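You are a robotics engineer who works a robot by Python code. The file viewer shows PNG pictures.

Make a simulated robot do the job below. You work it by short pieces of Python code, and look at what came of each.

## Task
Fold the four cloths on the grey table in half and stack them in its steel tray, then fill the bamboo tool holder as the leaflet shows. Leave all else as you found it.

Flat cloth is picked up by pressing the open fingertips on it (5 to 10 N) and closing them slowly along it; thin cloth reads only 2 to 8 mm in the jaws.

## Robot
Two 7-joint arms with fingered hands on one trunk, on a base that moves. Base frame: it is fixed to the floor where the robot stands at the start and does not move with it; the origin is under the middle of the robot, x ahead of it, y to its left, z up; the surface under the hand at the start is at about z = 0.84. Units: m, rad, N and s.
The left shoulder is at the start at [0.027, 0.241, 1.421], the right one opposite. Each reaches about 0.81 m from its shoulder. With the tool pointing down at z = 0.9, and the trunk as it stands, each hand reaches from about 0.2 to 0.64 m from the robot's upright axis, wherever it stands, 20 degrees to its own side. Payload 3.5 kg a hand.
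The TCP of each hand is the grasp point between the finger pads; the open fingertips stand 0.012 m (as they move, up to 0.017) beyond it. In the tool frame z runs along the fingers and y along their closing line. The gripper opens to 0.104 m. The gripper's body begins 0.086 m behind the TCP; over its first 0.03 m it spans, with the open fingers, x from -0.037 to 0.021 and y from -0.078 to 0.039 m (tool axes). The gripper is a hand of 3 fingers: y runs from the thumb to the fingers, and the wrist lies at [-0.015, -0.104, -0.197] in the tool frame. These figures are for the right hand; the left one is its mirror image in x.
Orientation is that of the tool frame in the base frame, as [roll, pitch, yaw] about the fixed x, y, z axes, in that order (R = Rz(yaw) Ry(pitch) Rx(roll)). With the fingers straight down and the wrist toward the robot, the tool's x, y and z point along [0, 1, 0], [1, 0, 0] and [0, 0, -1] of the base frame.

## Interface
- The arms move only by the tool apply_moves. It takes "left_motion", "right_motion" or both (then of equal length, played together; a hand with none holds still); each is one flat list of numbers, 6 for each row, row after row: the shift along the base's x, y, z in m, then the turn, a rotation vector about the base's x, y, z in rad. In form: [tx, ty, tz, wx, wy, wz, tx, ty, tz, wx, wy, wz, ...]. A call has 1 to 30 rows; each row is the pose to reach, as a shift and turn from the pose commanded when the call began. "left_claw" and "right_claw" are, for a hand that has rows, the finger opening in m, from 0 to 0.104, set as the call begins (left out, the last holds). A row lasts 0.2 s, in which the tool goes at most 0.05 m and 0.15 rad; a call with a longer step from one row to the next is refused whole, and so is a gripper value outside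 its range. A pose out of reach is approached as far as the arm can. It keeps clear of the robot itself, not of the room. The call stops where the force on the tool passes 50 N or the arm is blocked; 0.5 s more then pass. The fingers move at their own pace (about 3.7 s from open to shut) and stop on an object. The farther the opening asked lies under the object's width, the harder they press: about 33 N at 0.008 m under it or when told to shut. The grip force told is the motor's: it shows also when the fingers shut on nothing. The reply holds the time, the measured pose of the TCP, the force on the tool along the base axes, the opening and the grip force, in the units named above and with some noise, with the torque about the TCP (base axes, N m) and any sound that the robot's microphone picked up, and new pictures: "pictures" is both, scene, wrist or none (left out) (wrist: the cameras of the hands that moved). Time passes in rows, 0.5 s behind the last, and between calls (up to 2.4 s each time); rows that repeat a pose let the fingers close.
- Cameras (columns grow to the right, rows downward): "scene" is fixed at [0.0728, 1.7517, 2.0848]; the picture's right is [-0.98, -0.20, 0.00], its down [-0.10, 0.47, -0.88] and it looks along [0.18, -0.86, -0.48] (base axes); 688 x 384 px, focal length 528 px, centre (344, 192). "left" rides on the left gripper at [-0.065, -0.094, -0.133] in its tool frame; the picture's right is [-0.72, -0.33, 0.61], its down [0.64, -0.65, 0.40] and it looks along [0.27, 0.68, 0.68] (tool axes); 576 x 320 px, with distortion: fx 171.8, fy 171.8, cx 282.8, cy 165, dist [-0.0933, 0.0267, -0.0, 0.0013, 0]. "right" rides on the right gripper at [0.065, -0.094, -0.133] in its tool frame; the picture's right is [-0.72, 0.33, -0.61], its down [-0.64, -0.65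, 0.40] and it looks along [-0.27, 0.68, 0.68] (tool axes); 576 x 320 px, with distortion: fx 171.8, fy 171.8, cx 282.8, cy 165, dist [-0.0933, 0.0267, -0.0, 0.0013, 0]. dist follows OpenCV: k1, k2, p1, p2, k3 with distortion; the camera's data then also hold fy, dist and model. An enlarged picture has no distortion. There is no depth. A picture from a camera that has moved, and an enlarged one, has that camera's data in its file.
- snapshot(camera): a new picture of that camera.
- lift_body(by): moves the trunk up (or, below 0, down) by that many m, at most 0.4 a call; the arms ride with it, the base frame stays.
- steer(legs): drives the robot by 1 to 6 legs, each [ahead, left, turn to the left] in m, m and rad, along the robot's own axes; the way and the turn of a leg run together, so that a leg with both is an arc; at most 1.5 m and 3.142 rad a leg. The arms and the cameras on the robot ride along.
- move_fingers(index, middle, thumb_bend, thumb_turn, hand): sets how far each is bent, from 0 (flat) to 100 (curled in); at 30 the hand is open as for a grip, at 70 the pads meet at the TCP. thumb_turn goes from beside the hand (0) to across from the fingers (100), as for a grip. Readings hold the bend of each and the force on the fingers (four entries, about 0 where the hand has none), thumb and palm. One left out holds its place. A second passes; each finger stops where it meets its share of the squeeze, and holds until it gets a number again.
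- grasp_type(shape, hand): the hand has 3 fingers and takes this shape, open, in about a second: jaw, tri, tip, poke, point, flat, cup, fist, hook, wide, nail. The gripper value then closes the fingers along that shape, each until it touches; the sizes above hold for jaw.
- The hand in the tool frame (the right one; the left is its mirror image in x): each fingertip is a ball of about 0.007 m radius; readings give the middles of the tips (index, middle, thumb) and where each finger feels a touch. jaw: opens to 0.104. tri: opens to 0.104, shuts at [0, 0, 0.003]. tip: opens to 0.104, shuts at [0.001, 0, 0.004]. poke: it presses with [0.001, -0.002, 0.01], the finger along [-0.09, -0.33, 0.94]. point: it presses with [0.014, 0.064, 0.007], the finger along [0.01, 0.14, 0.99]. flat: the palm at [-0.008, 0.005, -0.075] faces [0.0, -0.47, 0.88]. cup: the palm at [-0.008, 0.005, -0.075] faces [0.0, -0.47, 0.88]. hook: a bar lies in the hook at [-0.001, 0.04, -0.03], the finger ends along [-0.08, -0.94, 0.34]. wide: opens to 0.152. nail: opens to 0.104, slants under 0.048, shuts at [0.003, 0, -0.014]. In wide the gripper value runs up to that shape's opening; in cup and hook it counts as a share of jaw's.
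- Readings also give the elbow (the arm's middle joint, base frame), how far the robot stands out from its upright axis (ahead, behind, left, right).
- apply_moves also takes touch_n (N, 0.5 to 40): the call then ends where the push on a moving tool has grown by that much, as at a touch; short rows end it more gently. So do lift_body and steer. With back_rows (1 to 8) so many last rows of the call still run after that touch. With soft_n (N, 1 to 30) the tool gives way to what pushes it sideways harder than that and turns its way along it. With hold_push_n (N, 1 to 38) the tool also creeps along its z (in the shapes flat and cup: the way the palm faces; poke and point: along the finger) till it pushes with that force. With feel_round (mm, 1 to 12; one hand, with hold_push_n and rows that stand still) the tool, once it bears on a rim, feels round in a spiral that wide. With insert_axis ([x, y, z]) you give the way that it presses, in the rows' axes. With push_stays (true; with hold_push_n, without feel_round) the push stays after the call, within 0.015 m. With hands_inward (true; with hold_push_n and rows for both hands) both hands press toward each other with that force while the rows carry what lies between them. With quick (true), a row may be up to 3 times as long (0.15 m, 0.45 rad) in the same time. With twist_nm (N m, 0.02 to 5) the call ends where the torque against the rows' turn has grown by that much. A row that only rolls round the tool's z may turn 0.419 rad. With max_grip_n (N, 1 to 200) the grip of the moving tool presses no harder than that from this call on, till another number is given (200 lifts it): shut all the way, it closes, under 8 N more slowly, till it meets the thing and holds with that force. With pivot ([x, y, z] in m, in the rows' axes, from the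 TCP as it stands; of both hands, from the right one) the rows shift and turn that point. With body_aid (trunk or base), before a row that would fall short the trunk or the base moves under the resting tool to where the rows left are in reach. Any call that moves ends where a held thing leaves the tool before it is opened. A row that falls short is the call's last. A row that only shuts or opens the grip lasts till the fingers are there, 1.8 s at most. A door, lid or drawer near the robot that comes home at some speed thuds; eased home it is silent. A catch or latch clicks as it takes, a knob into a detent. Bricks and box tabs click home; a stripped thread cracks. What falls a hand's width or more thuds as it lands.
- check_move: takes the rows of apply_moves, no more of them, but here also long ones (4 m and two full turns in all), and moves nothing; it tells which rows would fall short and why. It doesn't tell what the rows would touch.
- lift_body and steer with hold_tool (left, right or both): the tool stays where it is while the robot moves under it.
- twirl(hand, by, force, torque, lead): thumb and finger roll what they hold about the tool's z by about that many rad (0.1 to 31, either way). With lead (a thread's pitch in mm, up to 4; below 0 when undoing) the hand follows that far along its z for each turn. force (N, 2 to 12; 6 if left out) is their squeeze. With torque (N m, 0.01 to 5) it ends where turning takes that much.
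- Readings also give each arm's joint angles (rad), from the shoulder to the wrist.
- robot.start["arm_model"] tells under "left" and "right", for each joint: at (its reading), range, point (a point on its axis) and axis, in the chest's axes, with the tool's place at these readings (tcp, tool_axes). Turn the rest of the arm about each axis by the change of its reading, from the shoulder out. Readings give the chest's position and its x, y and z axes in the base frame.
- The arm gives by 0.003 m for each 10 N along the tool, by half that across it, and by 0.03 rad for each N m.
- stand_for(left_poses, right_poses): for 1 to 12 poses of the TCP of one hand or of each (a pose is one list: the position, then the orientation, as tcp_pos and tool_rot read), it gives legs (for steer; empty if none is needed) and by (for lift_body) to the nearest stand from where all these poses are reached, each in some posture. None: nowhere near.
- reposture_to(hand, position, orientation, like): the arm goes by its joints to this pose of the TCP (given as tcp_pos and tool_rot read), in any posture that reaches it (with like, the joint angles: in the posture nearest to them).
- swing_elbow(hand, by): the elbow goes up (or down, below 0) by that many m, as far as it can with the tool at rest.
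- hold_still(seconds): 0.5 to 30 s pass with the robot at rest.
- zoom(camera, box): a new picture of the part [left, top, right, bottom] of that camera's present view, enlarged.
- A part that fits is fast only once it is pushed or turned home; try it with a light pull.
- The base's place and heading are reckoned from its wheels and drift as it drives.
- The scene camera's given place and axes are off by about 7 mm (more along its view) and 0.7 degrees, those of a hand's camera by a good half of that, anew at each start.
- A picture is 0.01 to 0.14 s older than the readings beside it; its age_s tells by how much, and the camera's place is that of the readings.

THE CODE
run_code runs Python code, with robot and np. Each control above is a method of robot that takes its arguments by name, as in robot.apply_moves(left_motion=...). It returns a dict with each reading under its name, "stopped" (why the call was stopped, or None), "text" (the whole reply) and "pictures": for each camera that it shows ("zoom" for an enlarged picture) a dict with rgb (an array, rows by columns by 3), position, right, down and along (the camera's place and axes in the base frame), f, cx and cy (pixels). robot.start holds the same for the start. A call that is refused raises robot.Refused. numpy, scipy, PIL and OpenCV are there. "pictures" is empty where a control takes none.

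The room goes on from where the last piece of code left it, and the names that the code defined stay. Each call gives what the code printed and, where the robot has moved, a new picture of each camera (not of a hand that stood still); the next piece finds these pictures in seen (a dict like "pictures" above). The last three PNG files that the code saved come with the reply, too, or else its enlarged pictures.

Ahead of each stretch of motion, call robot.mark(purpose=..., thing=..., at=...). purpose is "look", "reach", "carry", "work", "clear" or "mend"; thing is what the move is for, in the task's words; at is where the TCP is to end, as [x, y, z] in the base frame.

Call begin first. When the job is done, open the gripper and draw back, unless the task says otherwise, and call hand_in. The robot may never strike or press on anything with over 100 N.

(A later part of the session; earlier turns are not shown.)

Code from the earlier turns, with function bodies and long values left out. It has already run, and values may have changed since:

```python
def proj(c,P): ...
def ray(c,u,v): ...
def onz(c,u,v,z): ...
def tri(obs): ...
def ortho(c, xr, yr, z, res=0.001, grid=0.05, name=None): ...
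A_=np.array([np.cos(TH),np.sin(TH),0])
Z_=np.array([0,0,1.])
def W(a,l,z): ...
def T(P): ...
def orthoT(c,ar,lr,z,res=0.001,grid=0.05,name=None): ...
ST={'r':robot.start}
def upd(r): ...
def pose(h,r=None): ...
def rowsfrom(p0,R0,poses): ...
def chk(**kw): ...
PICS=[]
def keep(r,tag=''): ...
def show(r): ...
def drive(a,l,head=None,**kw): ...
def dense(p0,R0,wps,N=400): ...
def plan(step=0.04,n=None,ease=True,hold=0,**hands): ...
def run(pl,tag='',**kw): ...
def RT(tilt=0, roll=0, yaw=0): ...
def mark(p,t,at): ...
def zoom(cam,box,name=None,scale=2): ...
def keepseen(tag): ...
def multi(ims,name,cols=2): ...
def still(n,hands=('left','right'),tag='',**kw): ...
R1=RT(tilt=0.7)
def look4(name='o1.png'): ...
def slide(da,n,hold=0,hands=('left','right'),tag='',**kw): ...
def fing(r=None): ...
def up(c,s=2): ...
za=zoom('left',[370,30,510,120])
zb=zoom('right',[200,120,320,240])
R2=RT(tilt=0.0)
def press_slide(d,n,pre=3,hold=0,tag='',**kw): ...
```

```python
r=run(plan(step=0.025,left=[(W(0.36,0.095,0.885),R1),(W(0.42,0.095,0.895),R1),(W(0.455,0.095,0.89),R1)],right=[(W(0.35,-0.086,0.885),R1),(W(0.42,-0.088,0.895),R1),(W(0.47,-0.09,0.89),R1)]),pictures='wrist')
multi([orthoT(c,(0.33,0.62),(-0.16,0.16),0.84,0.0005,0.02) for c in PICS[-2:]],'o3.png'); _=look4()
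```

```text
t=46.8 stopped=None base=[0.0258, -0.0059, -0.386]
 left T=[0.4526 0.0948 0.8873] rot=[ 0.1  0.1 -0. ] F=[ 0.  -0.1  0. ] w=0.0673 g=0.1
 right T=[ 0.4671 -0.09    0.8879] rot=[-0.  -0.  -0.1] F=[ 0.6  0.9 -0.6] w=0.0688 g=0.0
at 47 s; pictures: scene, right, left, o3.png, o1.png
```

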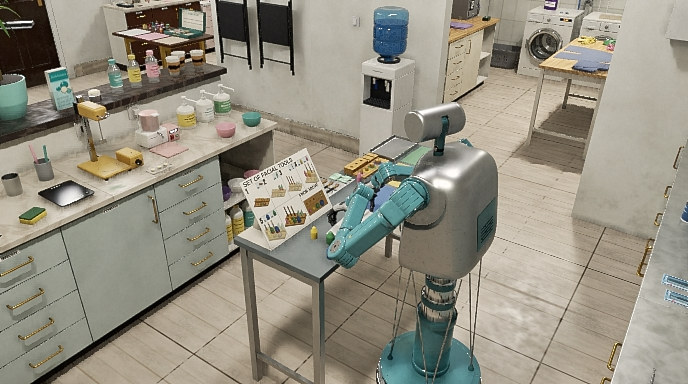

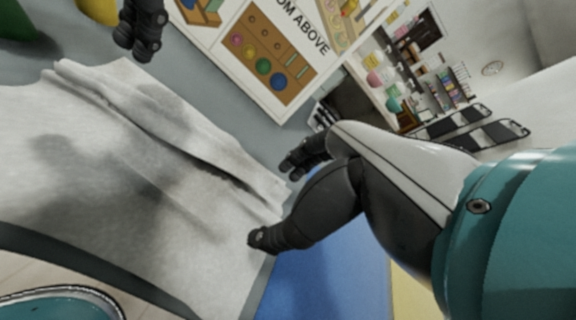

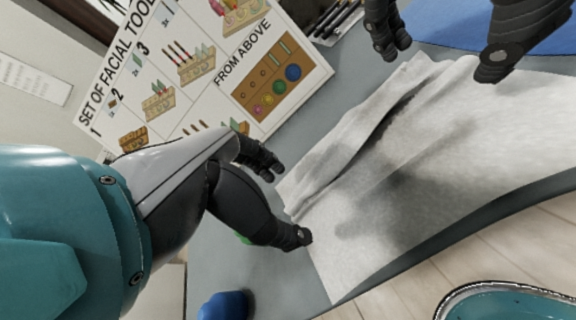

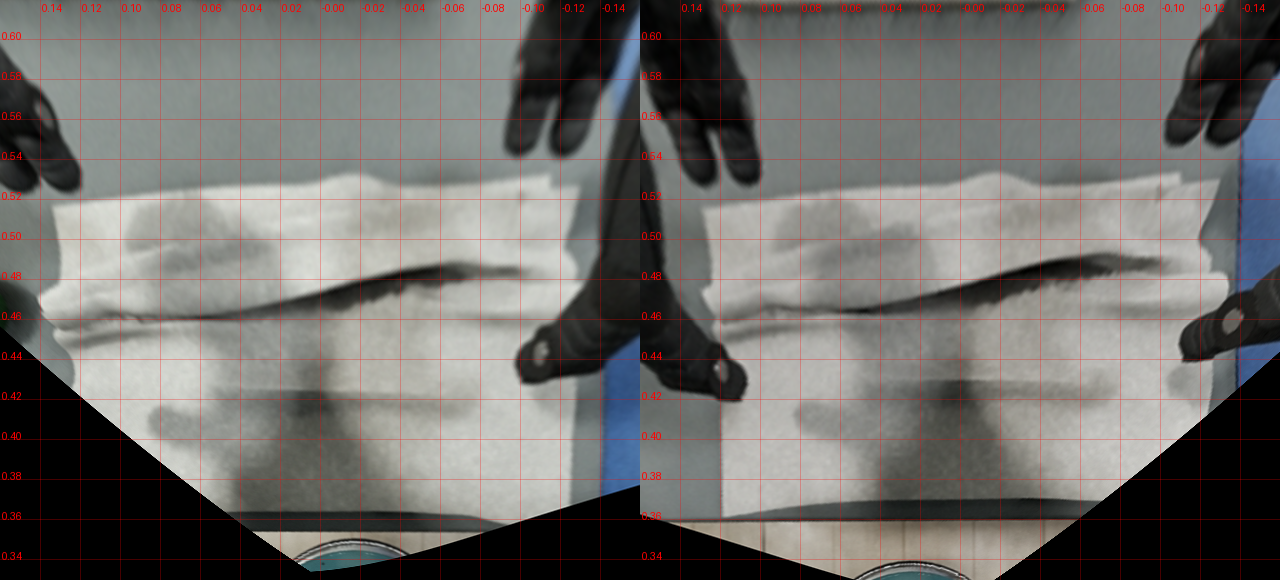

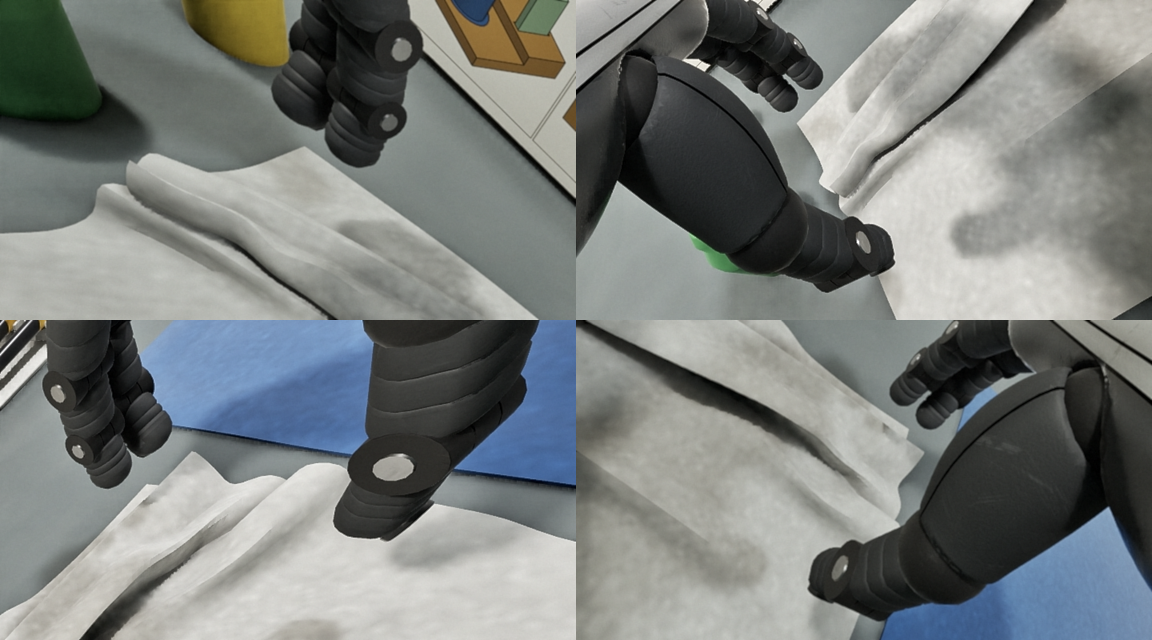

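```python
mark('mend','white cloth',W(0.556,0.098,0.853))
r=run(plan(step=0.015,ease=False,left=[(W(0.463,0.098,0.875),R2),(W(0.464,0.098,0.858),R2)],right=[(W(0.481,-0.084,0.875),R2),(W(0.481,-0.084,0.859),R2)]))
r=press_slide({'left':(0.092,0.0),'right':(0.078,0.0)},12,pre=4,hold_push_n=4.5,pictures='wrist')
multi([orthoT(c,(0.40,0.66),(-0.16,0.16),0.84,0.0005,0.02) for c in PICS[-2:]],'o3.png'); fing(); _=look4()
```

```text
t=48.5 stopped=None base=[0.0258, -0.0059, -0.386]
 left T=[0.4638 0.0986 0.8577] rot=[-0.3 -0.2 -0. ] F=[0.2 0.1 0.4] w=0.0673 g=0.0
 right T=[ 0.482  -0.0834  0.8586] rot=[-0.  -0.  -0.1] F=[-0.   0.6  0.3] w=0.0688 g=0.1
t=52.2 stopped=None base=[0.0258, -0.0059, -0.386]
 left T=[0.5543 0.0976 0.8528] rot=[-0.3 -0.4 -0. ] F=[-3.5  0.2  5.1] w=0.0670 g=0.0
 right T=[ 0.5593 -0.0836  0.8523] rot=[-0.   0.   0.3] F=[-3.4  0.5  3.6] w=0.0551 g=0.8
{'left_moment': [-0.03, -0.04, -0.01], 'left_finger forces': [0.0, 0.0, 0.0, 0.0, 0.0, 0.1], 'left_fingertips': [[-0.0051, 0.0414, 0.0041], [0.0119, 0.0399, 0.0047], [0.0004, -0.0424, 0.0028]], 'left_joint angles': [0.834, 0.365, -0.963, 1.766, 0.257, -1.487, 0.962], 'right_moment': [-0.1, 0.05, -0.08], 'right_finger forces': [0.0, 0.0, 0.1, 0.0, 0.0, 0.1], 'right_fingertips': [[0.0064, 0.0317, 0.0041], [-0.0112, 0.0306, 0.0036], [0.0013, -0.0384, 0.0031]], 'right_joint angles': [0.887, 0.408, -1.021, 1.761, 0.305, -1.471, 1.018]}
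at 52 s; pictures: scene, right, left, o3.png, o1.png
```

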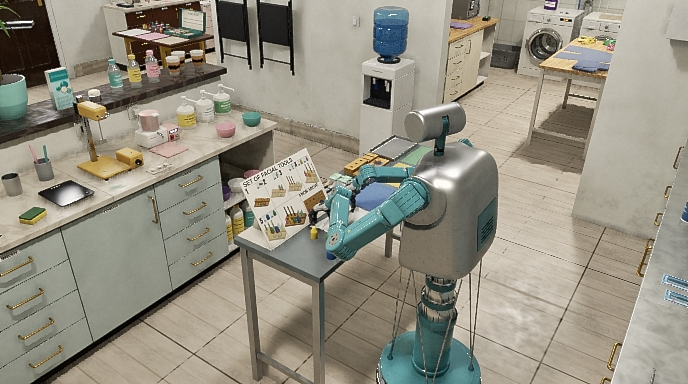

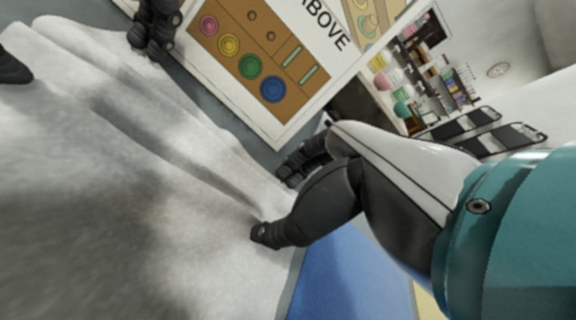

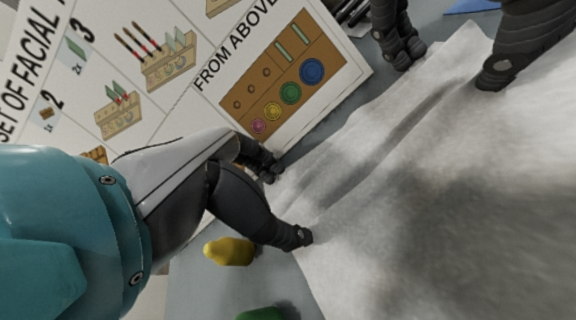

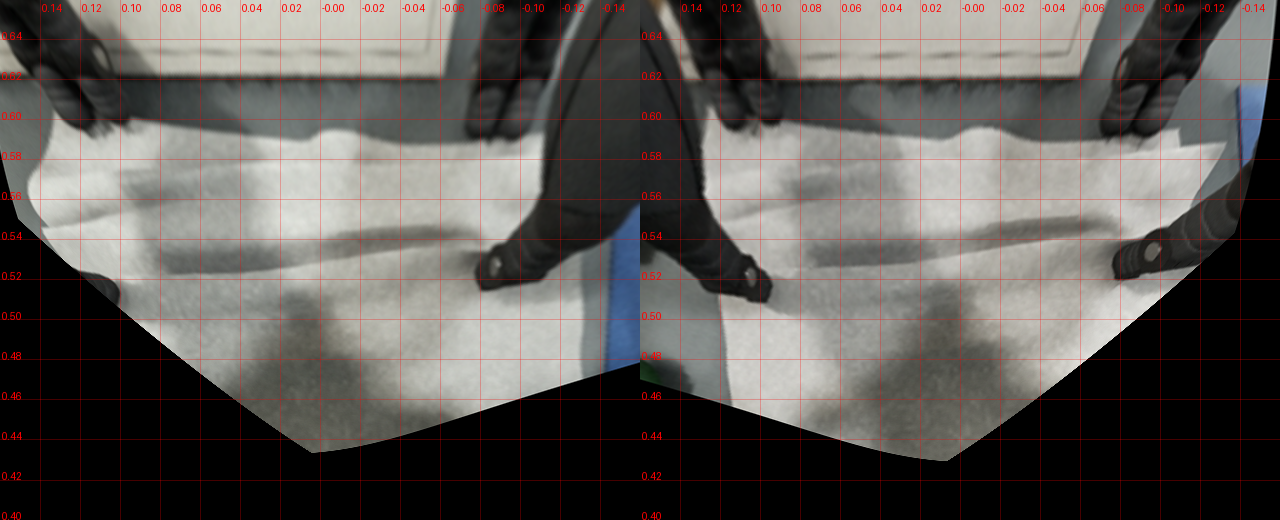

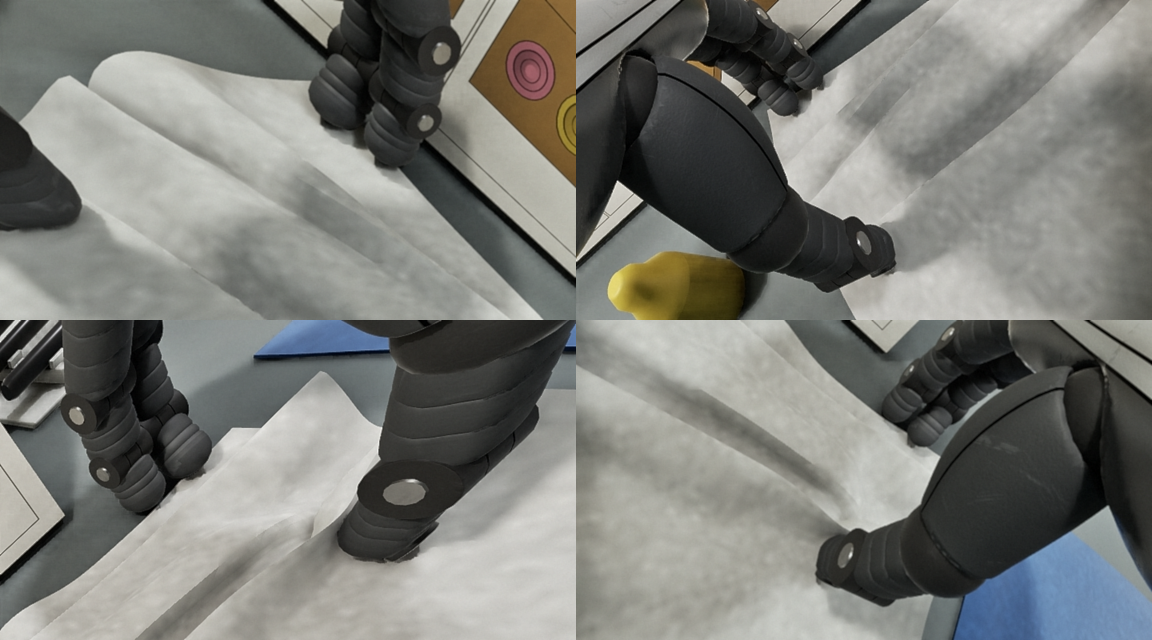

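```python
r=run(plan(step=0.025,left=[(W(0.545,0.097,0.885),R2),(W(0.47,0.095,0.905),R2)],right=[(W(0.55,-0.085,0.885),R2),(W(0.47,-0.09,0.905),R2)]),pictures='wrist',left_claw=0.04,right_claw=0.04)
multi([orthoT(c,(0.33,0.63),(-0.16,0.16),0.84,0.0005,0.02) for c in PICS[-2:]],'o3.png'); _=look4()
```

```text
t=53.1 stopped=stopped in row 3 (right hand): the held thing left the tool; the commanded pose is now the measured one base=[0.0258, -0.0059, -0.386]
 left T=[0.5431 0.0978 0.8829] rot=[ 0.2  0.  -0. ] F=[ 0.3  0.1 -0.2] w=0.0451 g=3.9
 right T=[ 0.5466 -0.085   0.8838] rot=[ 0.1 -0.2 -0.2] F=[-0.1  0.1 -0.7] w=0.0385 g=0.0
at 53 s; pictures: scene, right, left, o3.png, o1.png
```

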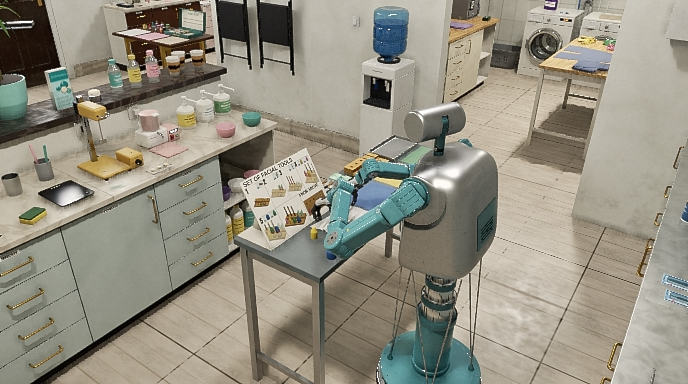

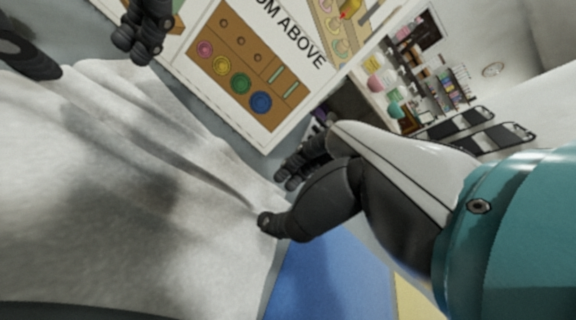

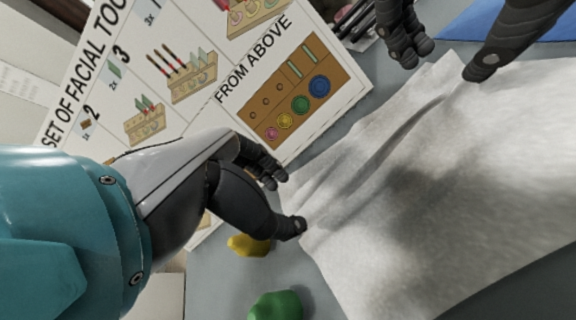

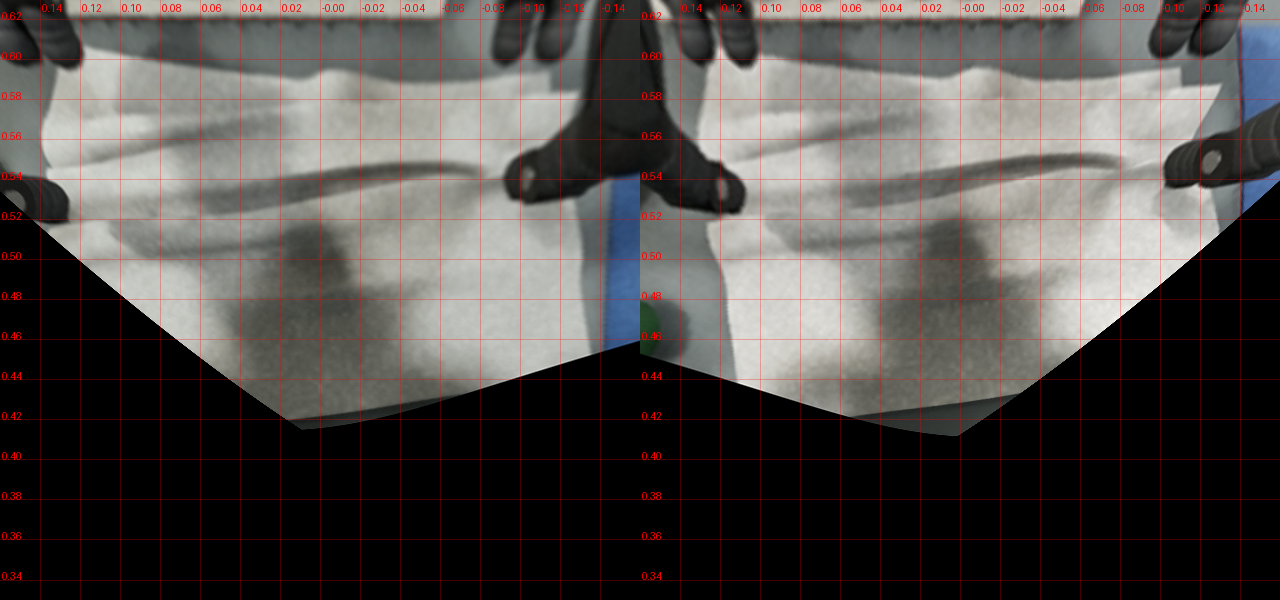

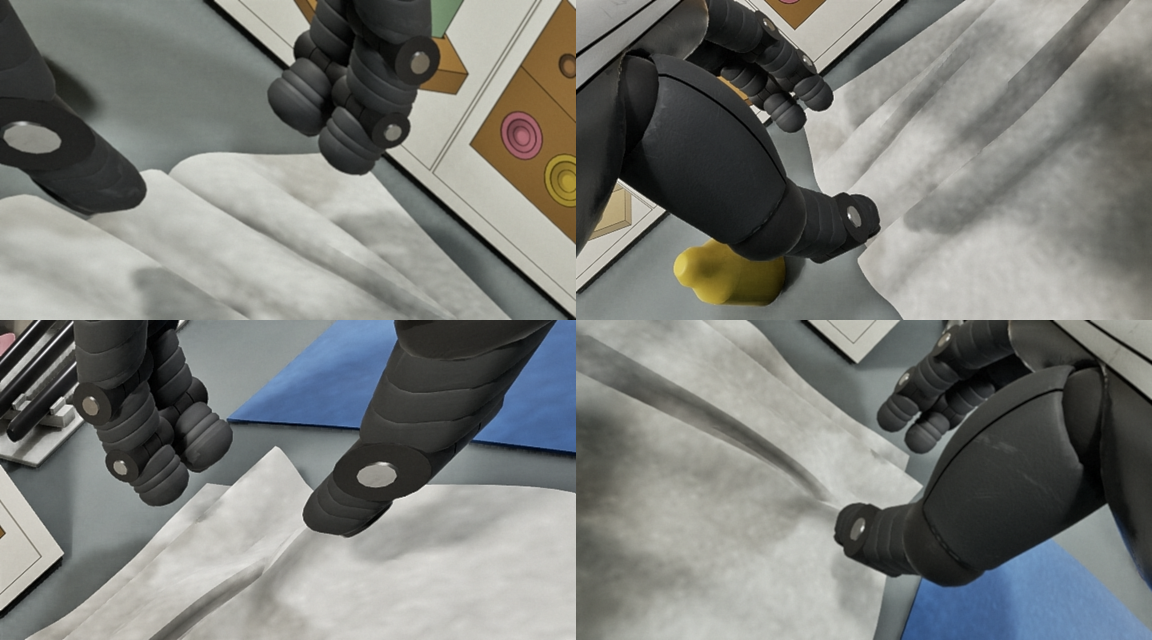

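```python
mark('mend','white cloth',W(0.355,0.095,0.853))
R3=RT(tilt=-4)
r=run(plan(step=0.03,left=[(W(0.47,0.09,0.888),R3),(W(0.415,0.083,0.875),R3),(W(0.411,0.083,0.859),R3)],right=[(W(0.48,-0.095,0.888),R3),(W(0.434,-0.104,0.875),R3),(W(0.430,-0.104,0.859),R3)]),pictures='wrist',left_claw=0.055,right_claw=0.055)
multi([orthoT(c,(0.33,0.63),(-0.16,0.16),0.84,0.0005,0.02) for c in PICS[-2:]],'o3.png')
```

```text
t=55.7 stopped=None base=[0.0258, -0.0059, -0.386]
 left T=[0.411  0.0827 0.8589] rot=[-0.1  3.9 -0. ] F=[0.1 0.  0.3] w=0.0540 g=0.1
 right T=[ 0.4296 -0.1047  0.8588] rot=[-0.1  3.8 -0.2] F=[0.7 0.4 0.3] w=0.0533 g=0.1
at 56 s; pictures: scene, right, left, o3.png
```

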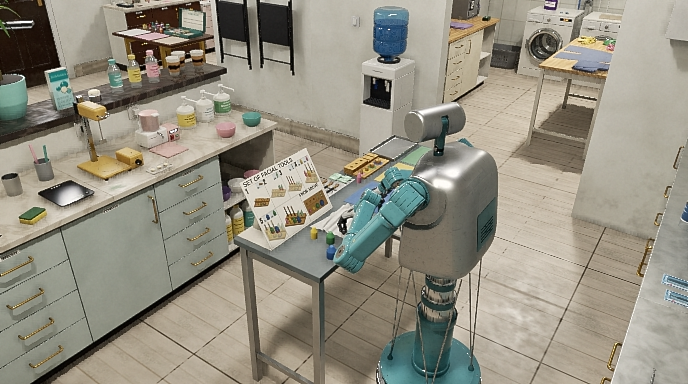

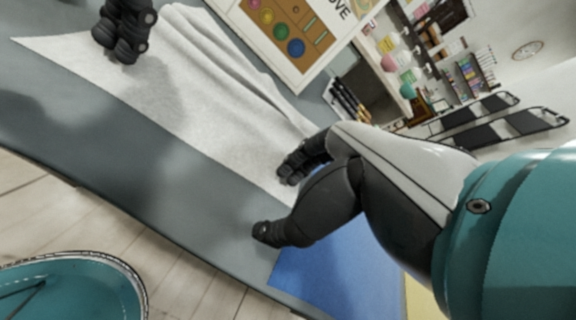

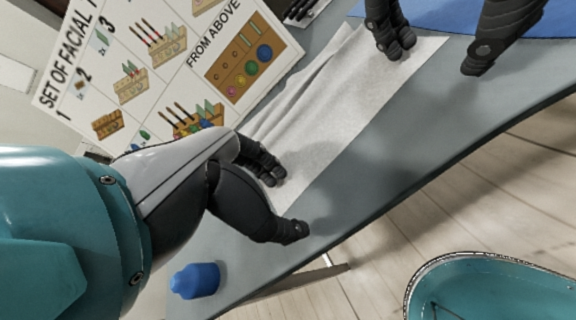

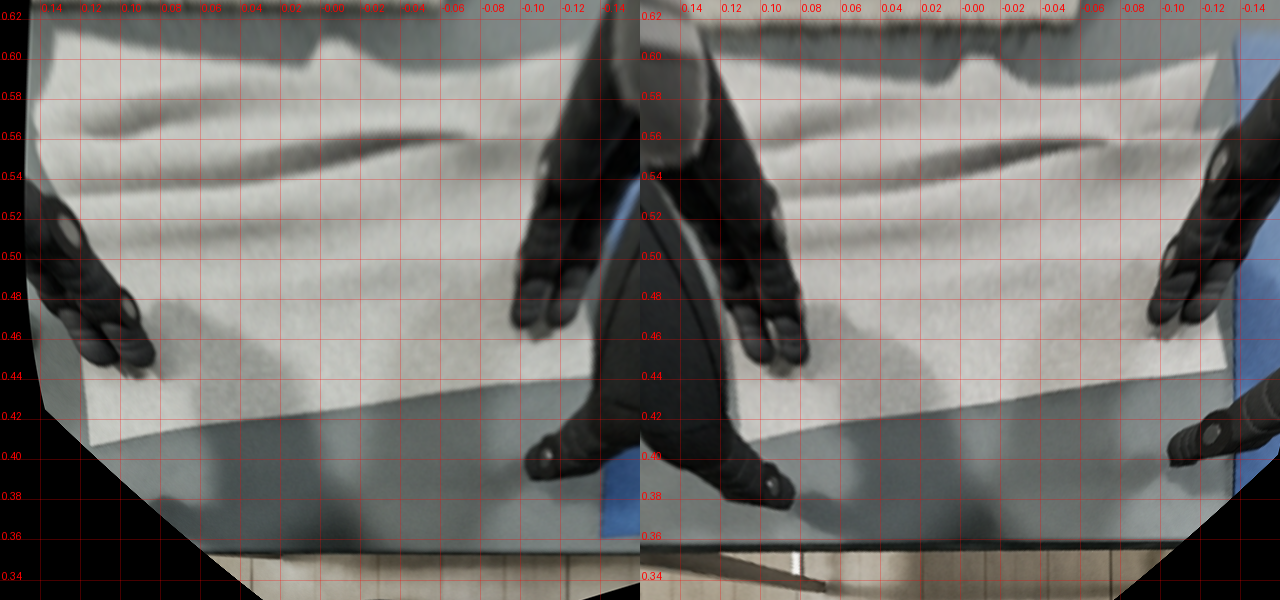

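```python
r=press_slide({'left':(-0.064,0.014),'right':(-0.092,0.013)},11,pre=3,hold_push_n=5,pictures='wrist')
multi([orthoT(c,(0.33,0.63),(-0.16,0.16),0.84,0.0005,0.02) for c in PICS[-2:]],'o3.png'); fing()
```

```text
t=59.0 stopped=None base=[0.0258, -0.0059, -0.386]
 left T=[0.3483 0.0967 0.8549] rot=[-0.1  3.3 -0.1] F=[ 3.7 -0.8  4.8] w=0.0551 g=0.0
 right T=[ 0.3388 -0.0912  0.8545] rot=[ 0.   3.3 -0.3] F=[ 2.6 -0.   2.8] w=0.0548 g=0.0
{'left_moment': [0.0, -0.14, -0.07], 'left_finger forces': [0.0, 0.0, 0.0, 0.1, 0.0, 0.0], 'left_fingertips': [[-0.0054, 0.031, 0.0039], [0.0107, 0.0372, 0.0041], [0.0003, -0.0359, 0.0023]], 'left_joint angles': [0.536, 0.483, -1.15, 2.429, 0.028, -1.908, 1.201], 'right_moment': [0.0, 0.0, -0.03], 'right_finger forces': [0.0, 0.0, 0.0, 0.0, 0.1, 0.0], 'right_fingertips': [[0.0055, 0.0356, 0.0035], [-0.0101, 0.032, 0.0027], [-0.0001, -0.0362, 0.0027]], 'right_joint angles': [0.55, 0.541, -1.197, 2.478, 0.028, -1.923, 1.274]}
at 59 s; pictures: scene, right, left, o3.png
```

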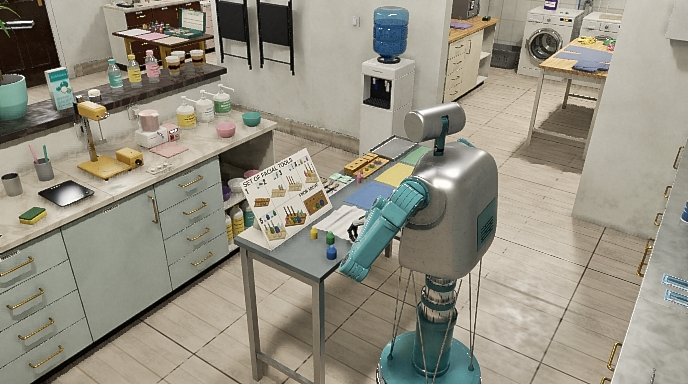

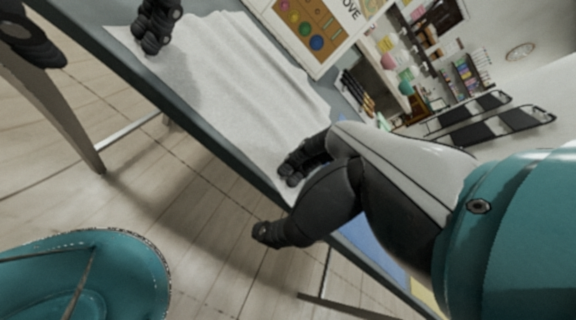

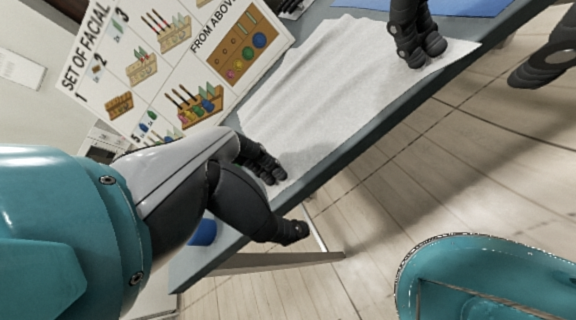

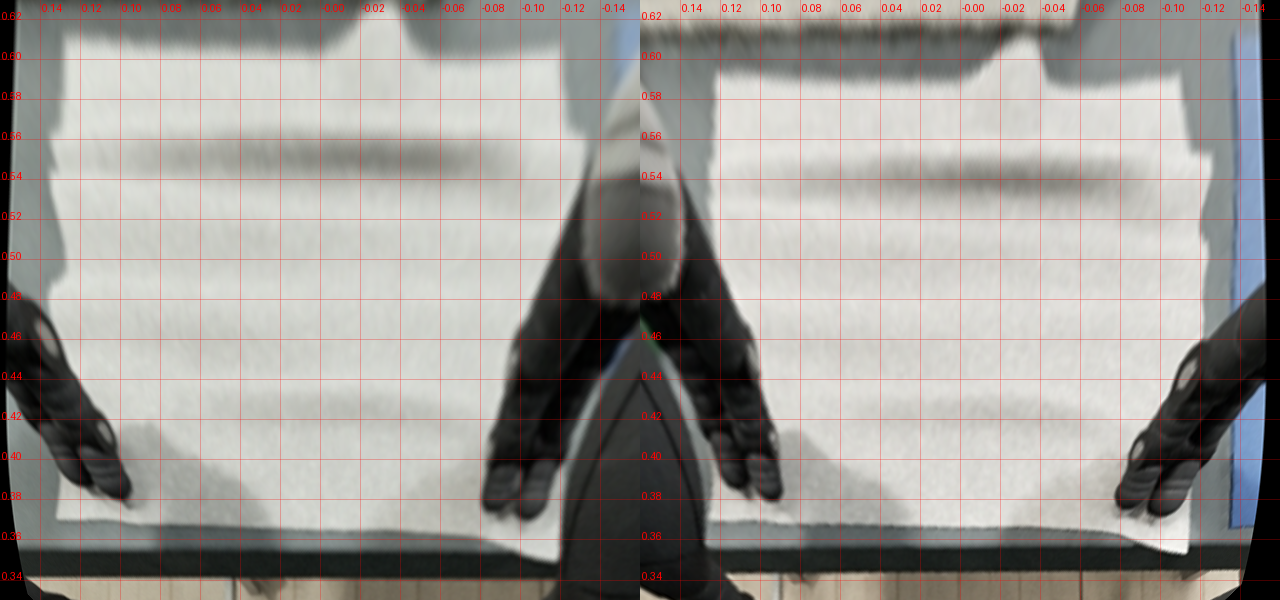

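```python
mark('reach','white cloth',W(0.488,0.097,0.853))
R1=RT(tilt=0.8)
pL,_=pose('left');pR,_=pose('right')
r=run(plan(step=0.03,left=[(pL+0.022*Z_+0.004*A_,R3),(W(0.46,0.097,0.885),R1),(W(0.4885,0.097,0.872),R1),(W(0.4885,0.097,0.859),R1)],right=[(pR+0.022*Z_+0.004*A_,R3),(W(0.45,-0.089,0.885),R1),(W(0.4805,-0.089,0.872),R1),(W(0.4805,-0.089,0.859),R1)]),pictures='wrist')
multi([orthoT(c,(0.33,0.63),(-0.16,0.16),0.84,0.0005,0.02) for c in PICS[-2:]],'o3.png'); _=look4()
```

```text
t=61.0 stopped=None base=[0.0258, -0.0059, -0.386]
 left T=[0.4869 0.0972 0.8568] rot=[ 0.1 -0.1  0.2] F=[0.3 0.3 0.4] w=0.0548 g=0.1
 right T=[ 0.4791 -0.089   0.8574] rot=[-0.1 -0.1  0.3] F=[0.6 0.9 0.4] w=0.0551 g=0.0
at 61 s; pictures: scene, right, left, o3.png, o1.png
```

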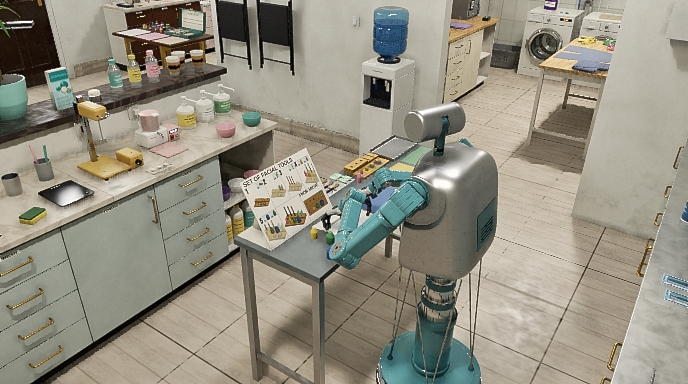

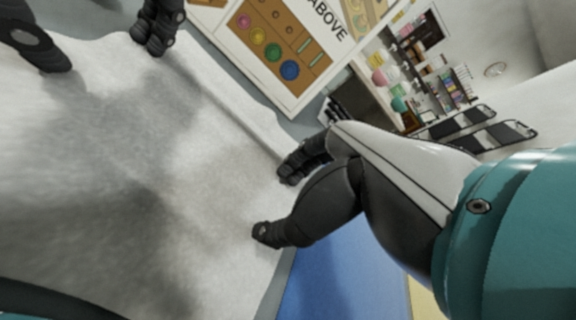

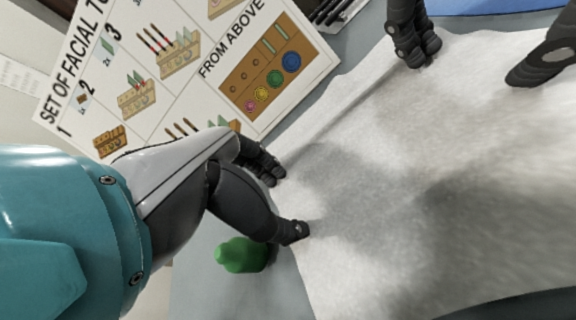

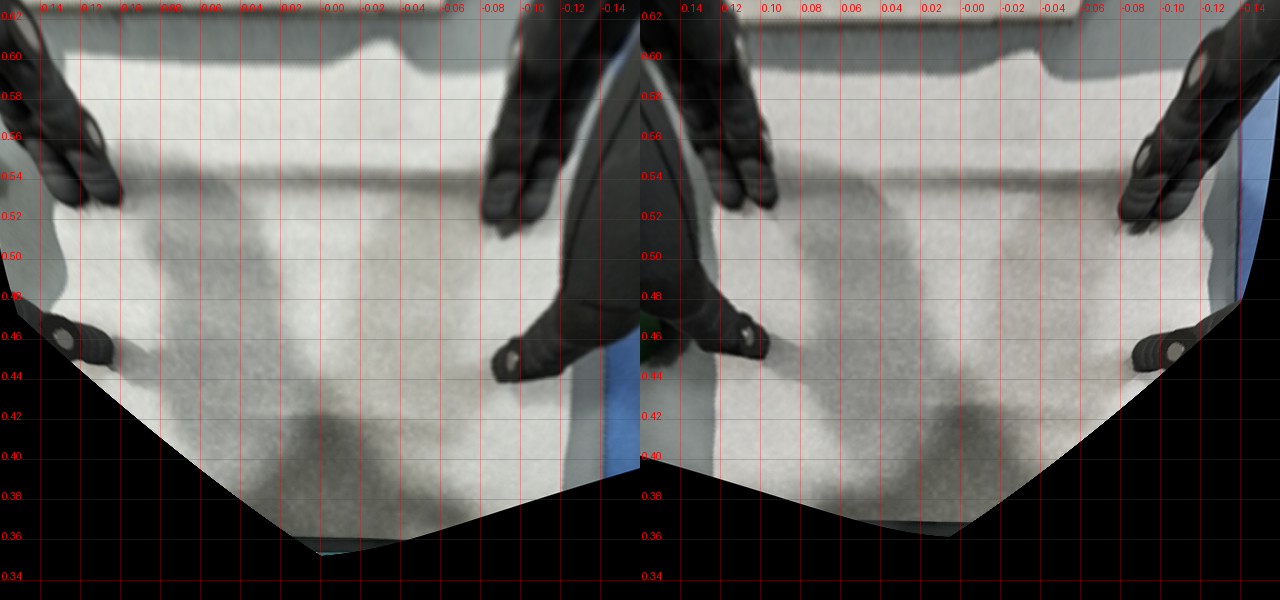

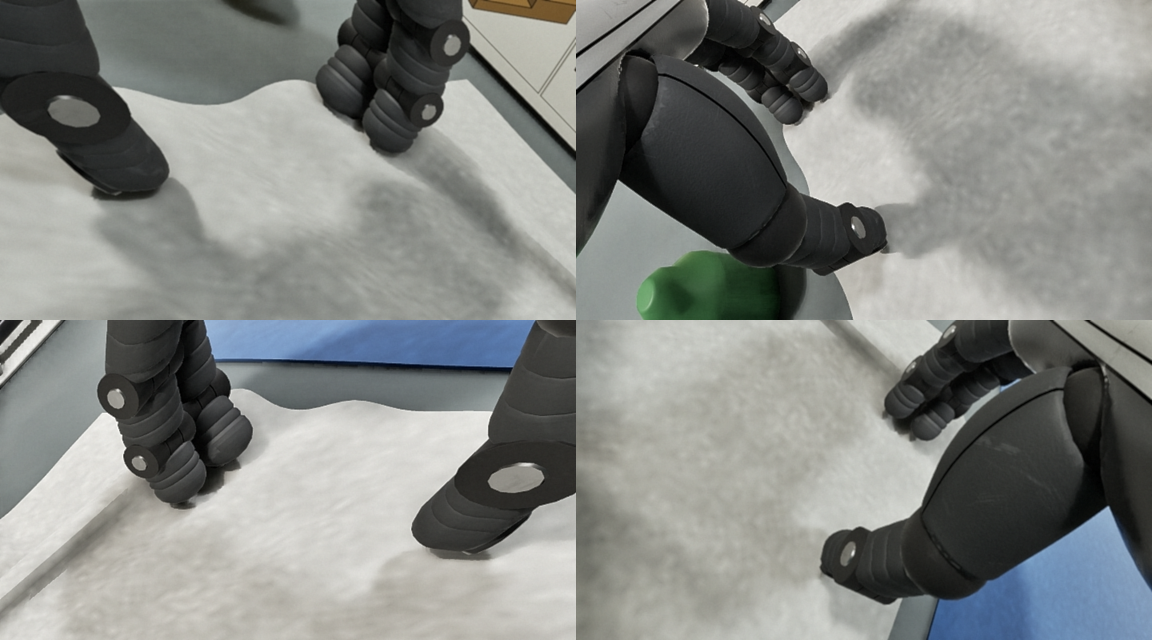

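```python
mark('work','white cloth',W(0.48,0.097,0.853))
r=run(plan(n=3,ease=False,left=[(W(0.489,0.097,0.8565),R1)],right=[(W(0.481,-0.089,0.8565),R1)]),left_claw=0.04,right_claw=0.04)
r=still(3,hold_push_n=8); fing()
r=slide(-0.008,4,hold=1,hold_push_n=8,left_claw=0.017,right_claw=0.017,max_grip_n=20,pictures='wrist')
multi([orthoT(c,(0.33,0.63),(-0.16,0.16),0.84,0.0005,0.02) for c in PICS[-2:]],'o3.png'); fing(); _=look4()
```

```text
t=62.1 stopped=None base=[0.0258, -0.0059, -0.386]
 left T=[0.489  0.0969 0.8568] rot=[-0.  -0.9 -0.3] F=[0.2 0.2 0.3] w=0.0363 g=5.7
 right T=[ 0.4807 -0.0892  0.8566] rot=[ 0.2 -0.5  0.3] F=[1.1 0.  0.6] w=0.0396 g=0.1
t=63.5 stopped=None base=[0.0258, -0.0059, -0.386]
 left T=[0.4894 0.0966 0.8524] rot=[-0.1 -0.9 -0.2] F=[-0.3  0.3  9.5] w=0.0292 g=0.9
 right T=[ 0.4809 -0.0887  0.8525] rot=[ 0.1 -0.8 -0.2] F=[1.  0.4 8.5] w=0.0403 g=0.1
{'left_moment': [0.07, 0.24, -0.01], 'left_finger forces': [0.0, 0.0, 0.1, 0.0, 0.3, 0.0], 'left_fingertips': [[-0.0064, 0.0198, 0.0037], [0.0114, 0.0208, 0.0031], [0.0008, -0.0212, 0.0027]], 'left_joint angles': [0.714, 0.424, -0.991, 2.023, 0.166, -1.613, 1.04], 'right_moment': [0.08, 0.45, -0.03], 'right_finger forces': [0.1, 0.0, 0.0, 0.0, 0.1, 0.0], 'right_fingertips': [[0.0058, 0.0269, 0.0045], [-0.0116, 0.0258, 0.004], [-0.0006, -0.0277, 0.0039]], 'right_joint angles': [0.723, 0.485, -1.025, 2.079, 0.183, -1.63, 1.105]}
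t=65.0 stopped=None base=[0.0258, -0.0059, -0.386]
 left T=[0.4836 0.0964 0.8515] rot=[-0.2 -1.5 -0.2] F=[ 3.9 -0.2  8.9] w=0.0107 g=2.4
 right T=[ 0.4741 -0.0887  0.8502] rot=[ 0.1 -1.4 -0.2] F=[1.3 1.  8.8] w=0.0129 g=4.9
{'left_moment': [-0.04, 0.01, -0.04], 'left_finger forces': [0.0, 0.1, 0.0, 0.0, 0.0, 0.0], 'left_fingertips': [[-0.0061, 0.0098, 0.0031], [0.0117, 0.0113, 0.0026], [-0.0006, -0.0084, 0.0004]], 'left_joint angles': [0.698, 0.431, -0.998, 2.049, 0.145, -1.616, 1.051], 'right_moment': [-0.08, -0.05, -0.06], 'right_finger forces': [1.3, 0.0, 0.0, 0.0, 0.0, 0.0], 'right_fingertips': [[0.0049, 0.0083, 0.002], [-0.0109, 0.0094, 0.0013], [0.0004, -0.0034, -0.0009]], 'right_touch': [[0.0093, 0.0085, 0.0101], None, None], 'right_joint angles': [0.703, 0.492, -1.033, 2.103, 0.155, -1.632, 1.117]}
at 65 s; pictures: scene, right, left, o3.png, o1.png
```

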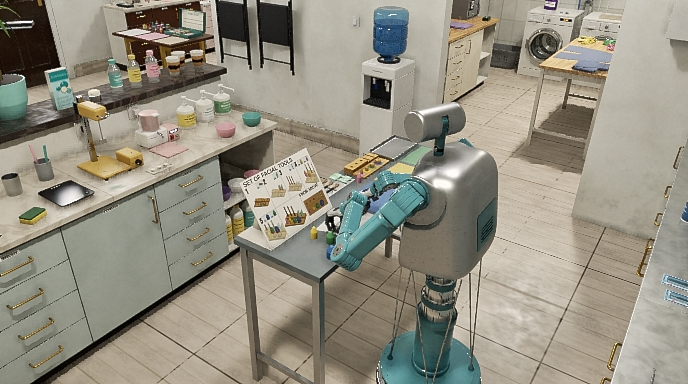

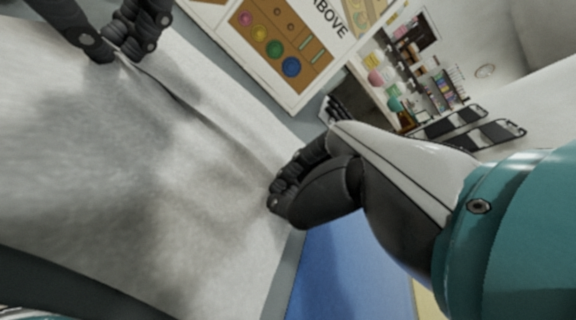

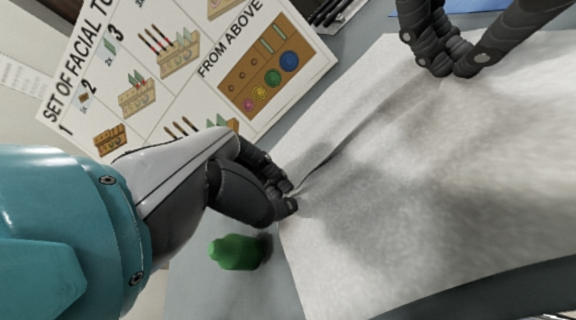

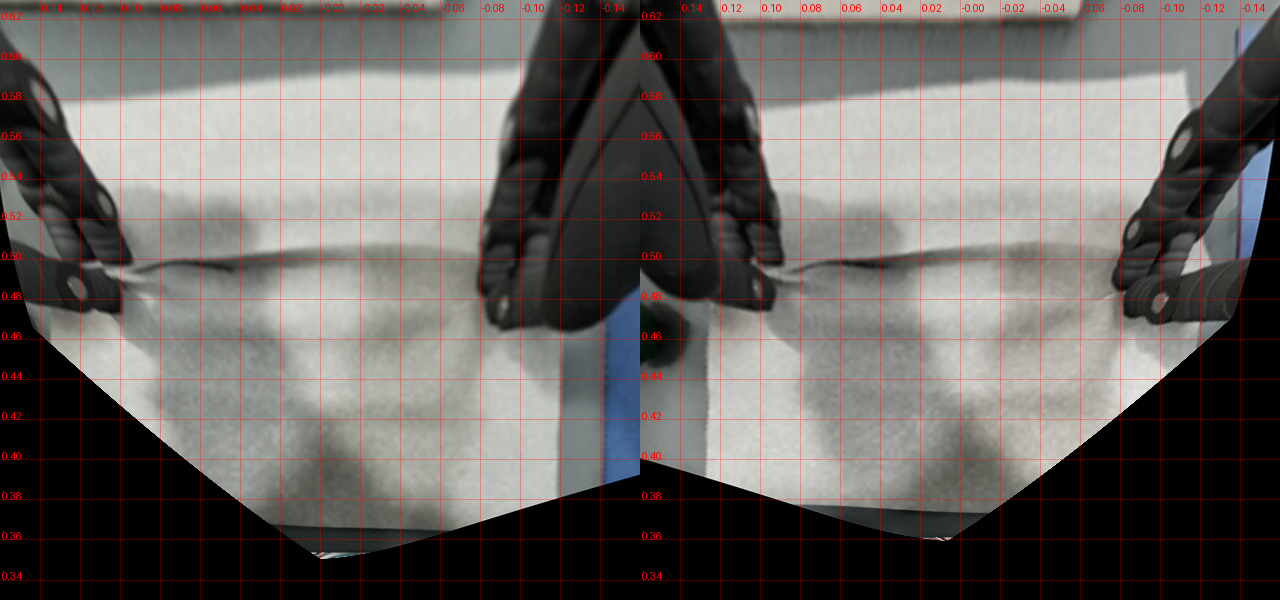

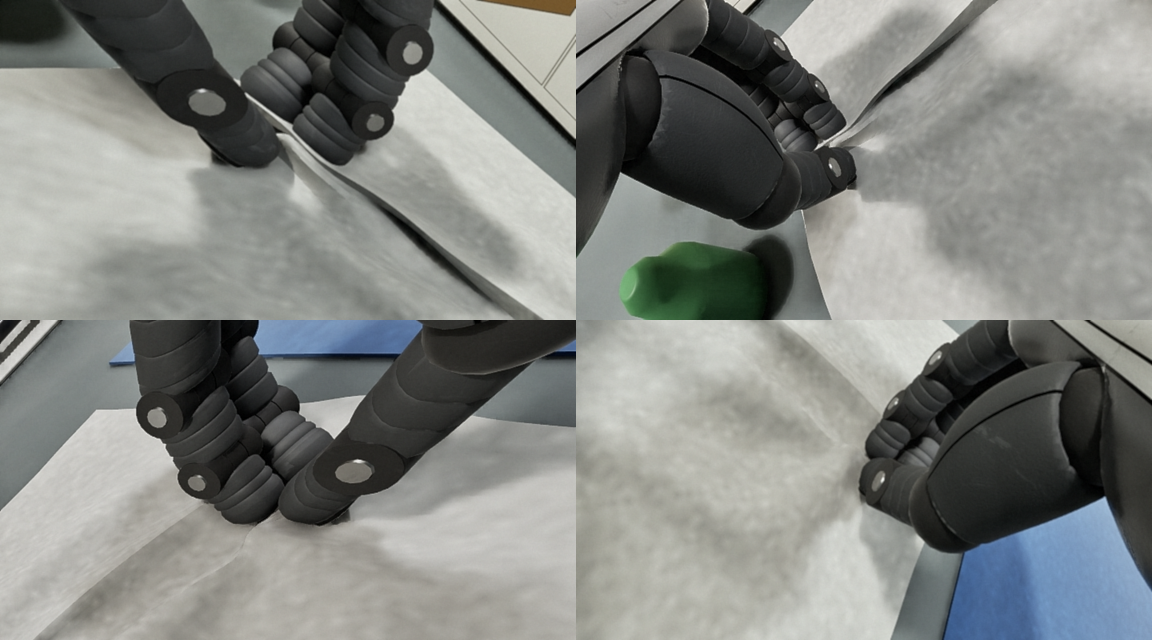

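```python
pL,RL=pose('left');pR,RR=pose('right')
pl=plan(n=9,ease=False,right=[(pR+0.012*Z_,R1),(W(0.502,-0.088,0.872),R1)])
pl['left']=[(pL+0.003*Z_-0.0005*A_,RL)]*9
r=run(pl,left_claw=0.001,right_claw=0.07,max_grip_n=10,pictures='wrist')
multi([orthoT(c,(0.33,0.63),(-0.16,0.16),0.84,0.0005,0.02) for c in PICS[-2:]],'o3.png'); fing(); _=look4()
```

```text
t=67.3 stopped=None base=[0.0258, -0.0059, -0.386]
 left T=[0.4821 0.0974 0.8518] rot=[-0.1 -1.2 -0.2] F=[ 2.7 -0.1  4.1] w=0.0074 g=9.6
 right T=[ 0.5006 -0.0878  0.8681] rot=[-0.2 -0.1  0.2] F=[-0.5  0.9  0.9] w=0.0699 g=0.1
{'left_moment': [0.0, 0.02, 0.02], 'left_finger forces': [0.0, 0.0, 0.0, 0.0, 0.1, 0.1], 'left_fingertips': [[-0.0059, 0.0086, 0.003], [0.0115, 0.008, 0.0038], [-0.0008, -0.0075, 0.0015]], 'left_joint angles': [0.696, 0.433, -0.998, 2.056, 0.148, -1.627, 1.051], 'right_moment': [-0.14, 0.07, -0.08], 'right_finger forces': [0.0, 0.1, 0.0, 0.1, 0.0, 0.0], 'right_fingertips': [[0.0058, 0.0424, 0.0039], [-0.0107, 0.0411, 0.0045], [-0.0001, -0.0425, 0.003]], 'right_joint angles': [0.775, 0.456, -0.983, 2.033, 0.241, -1.648, 1.052]}
at 67 s; pictures: scene, right, left, o3.png, o1.png
```

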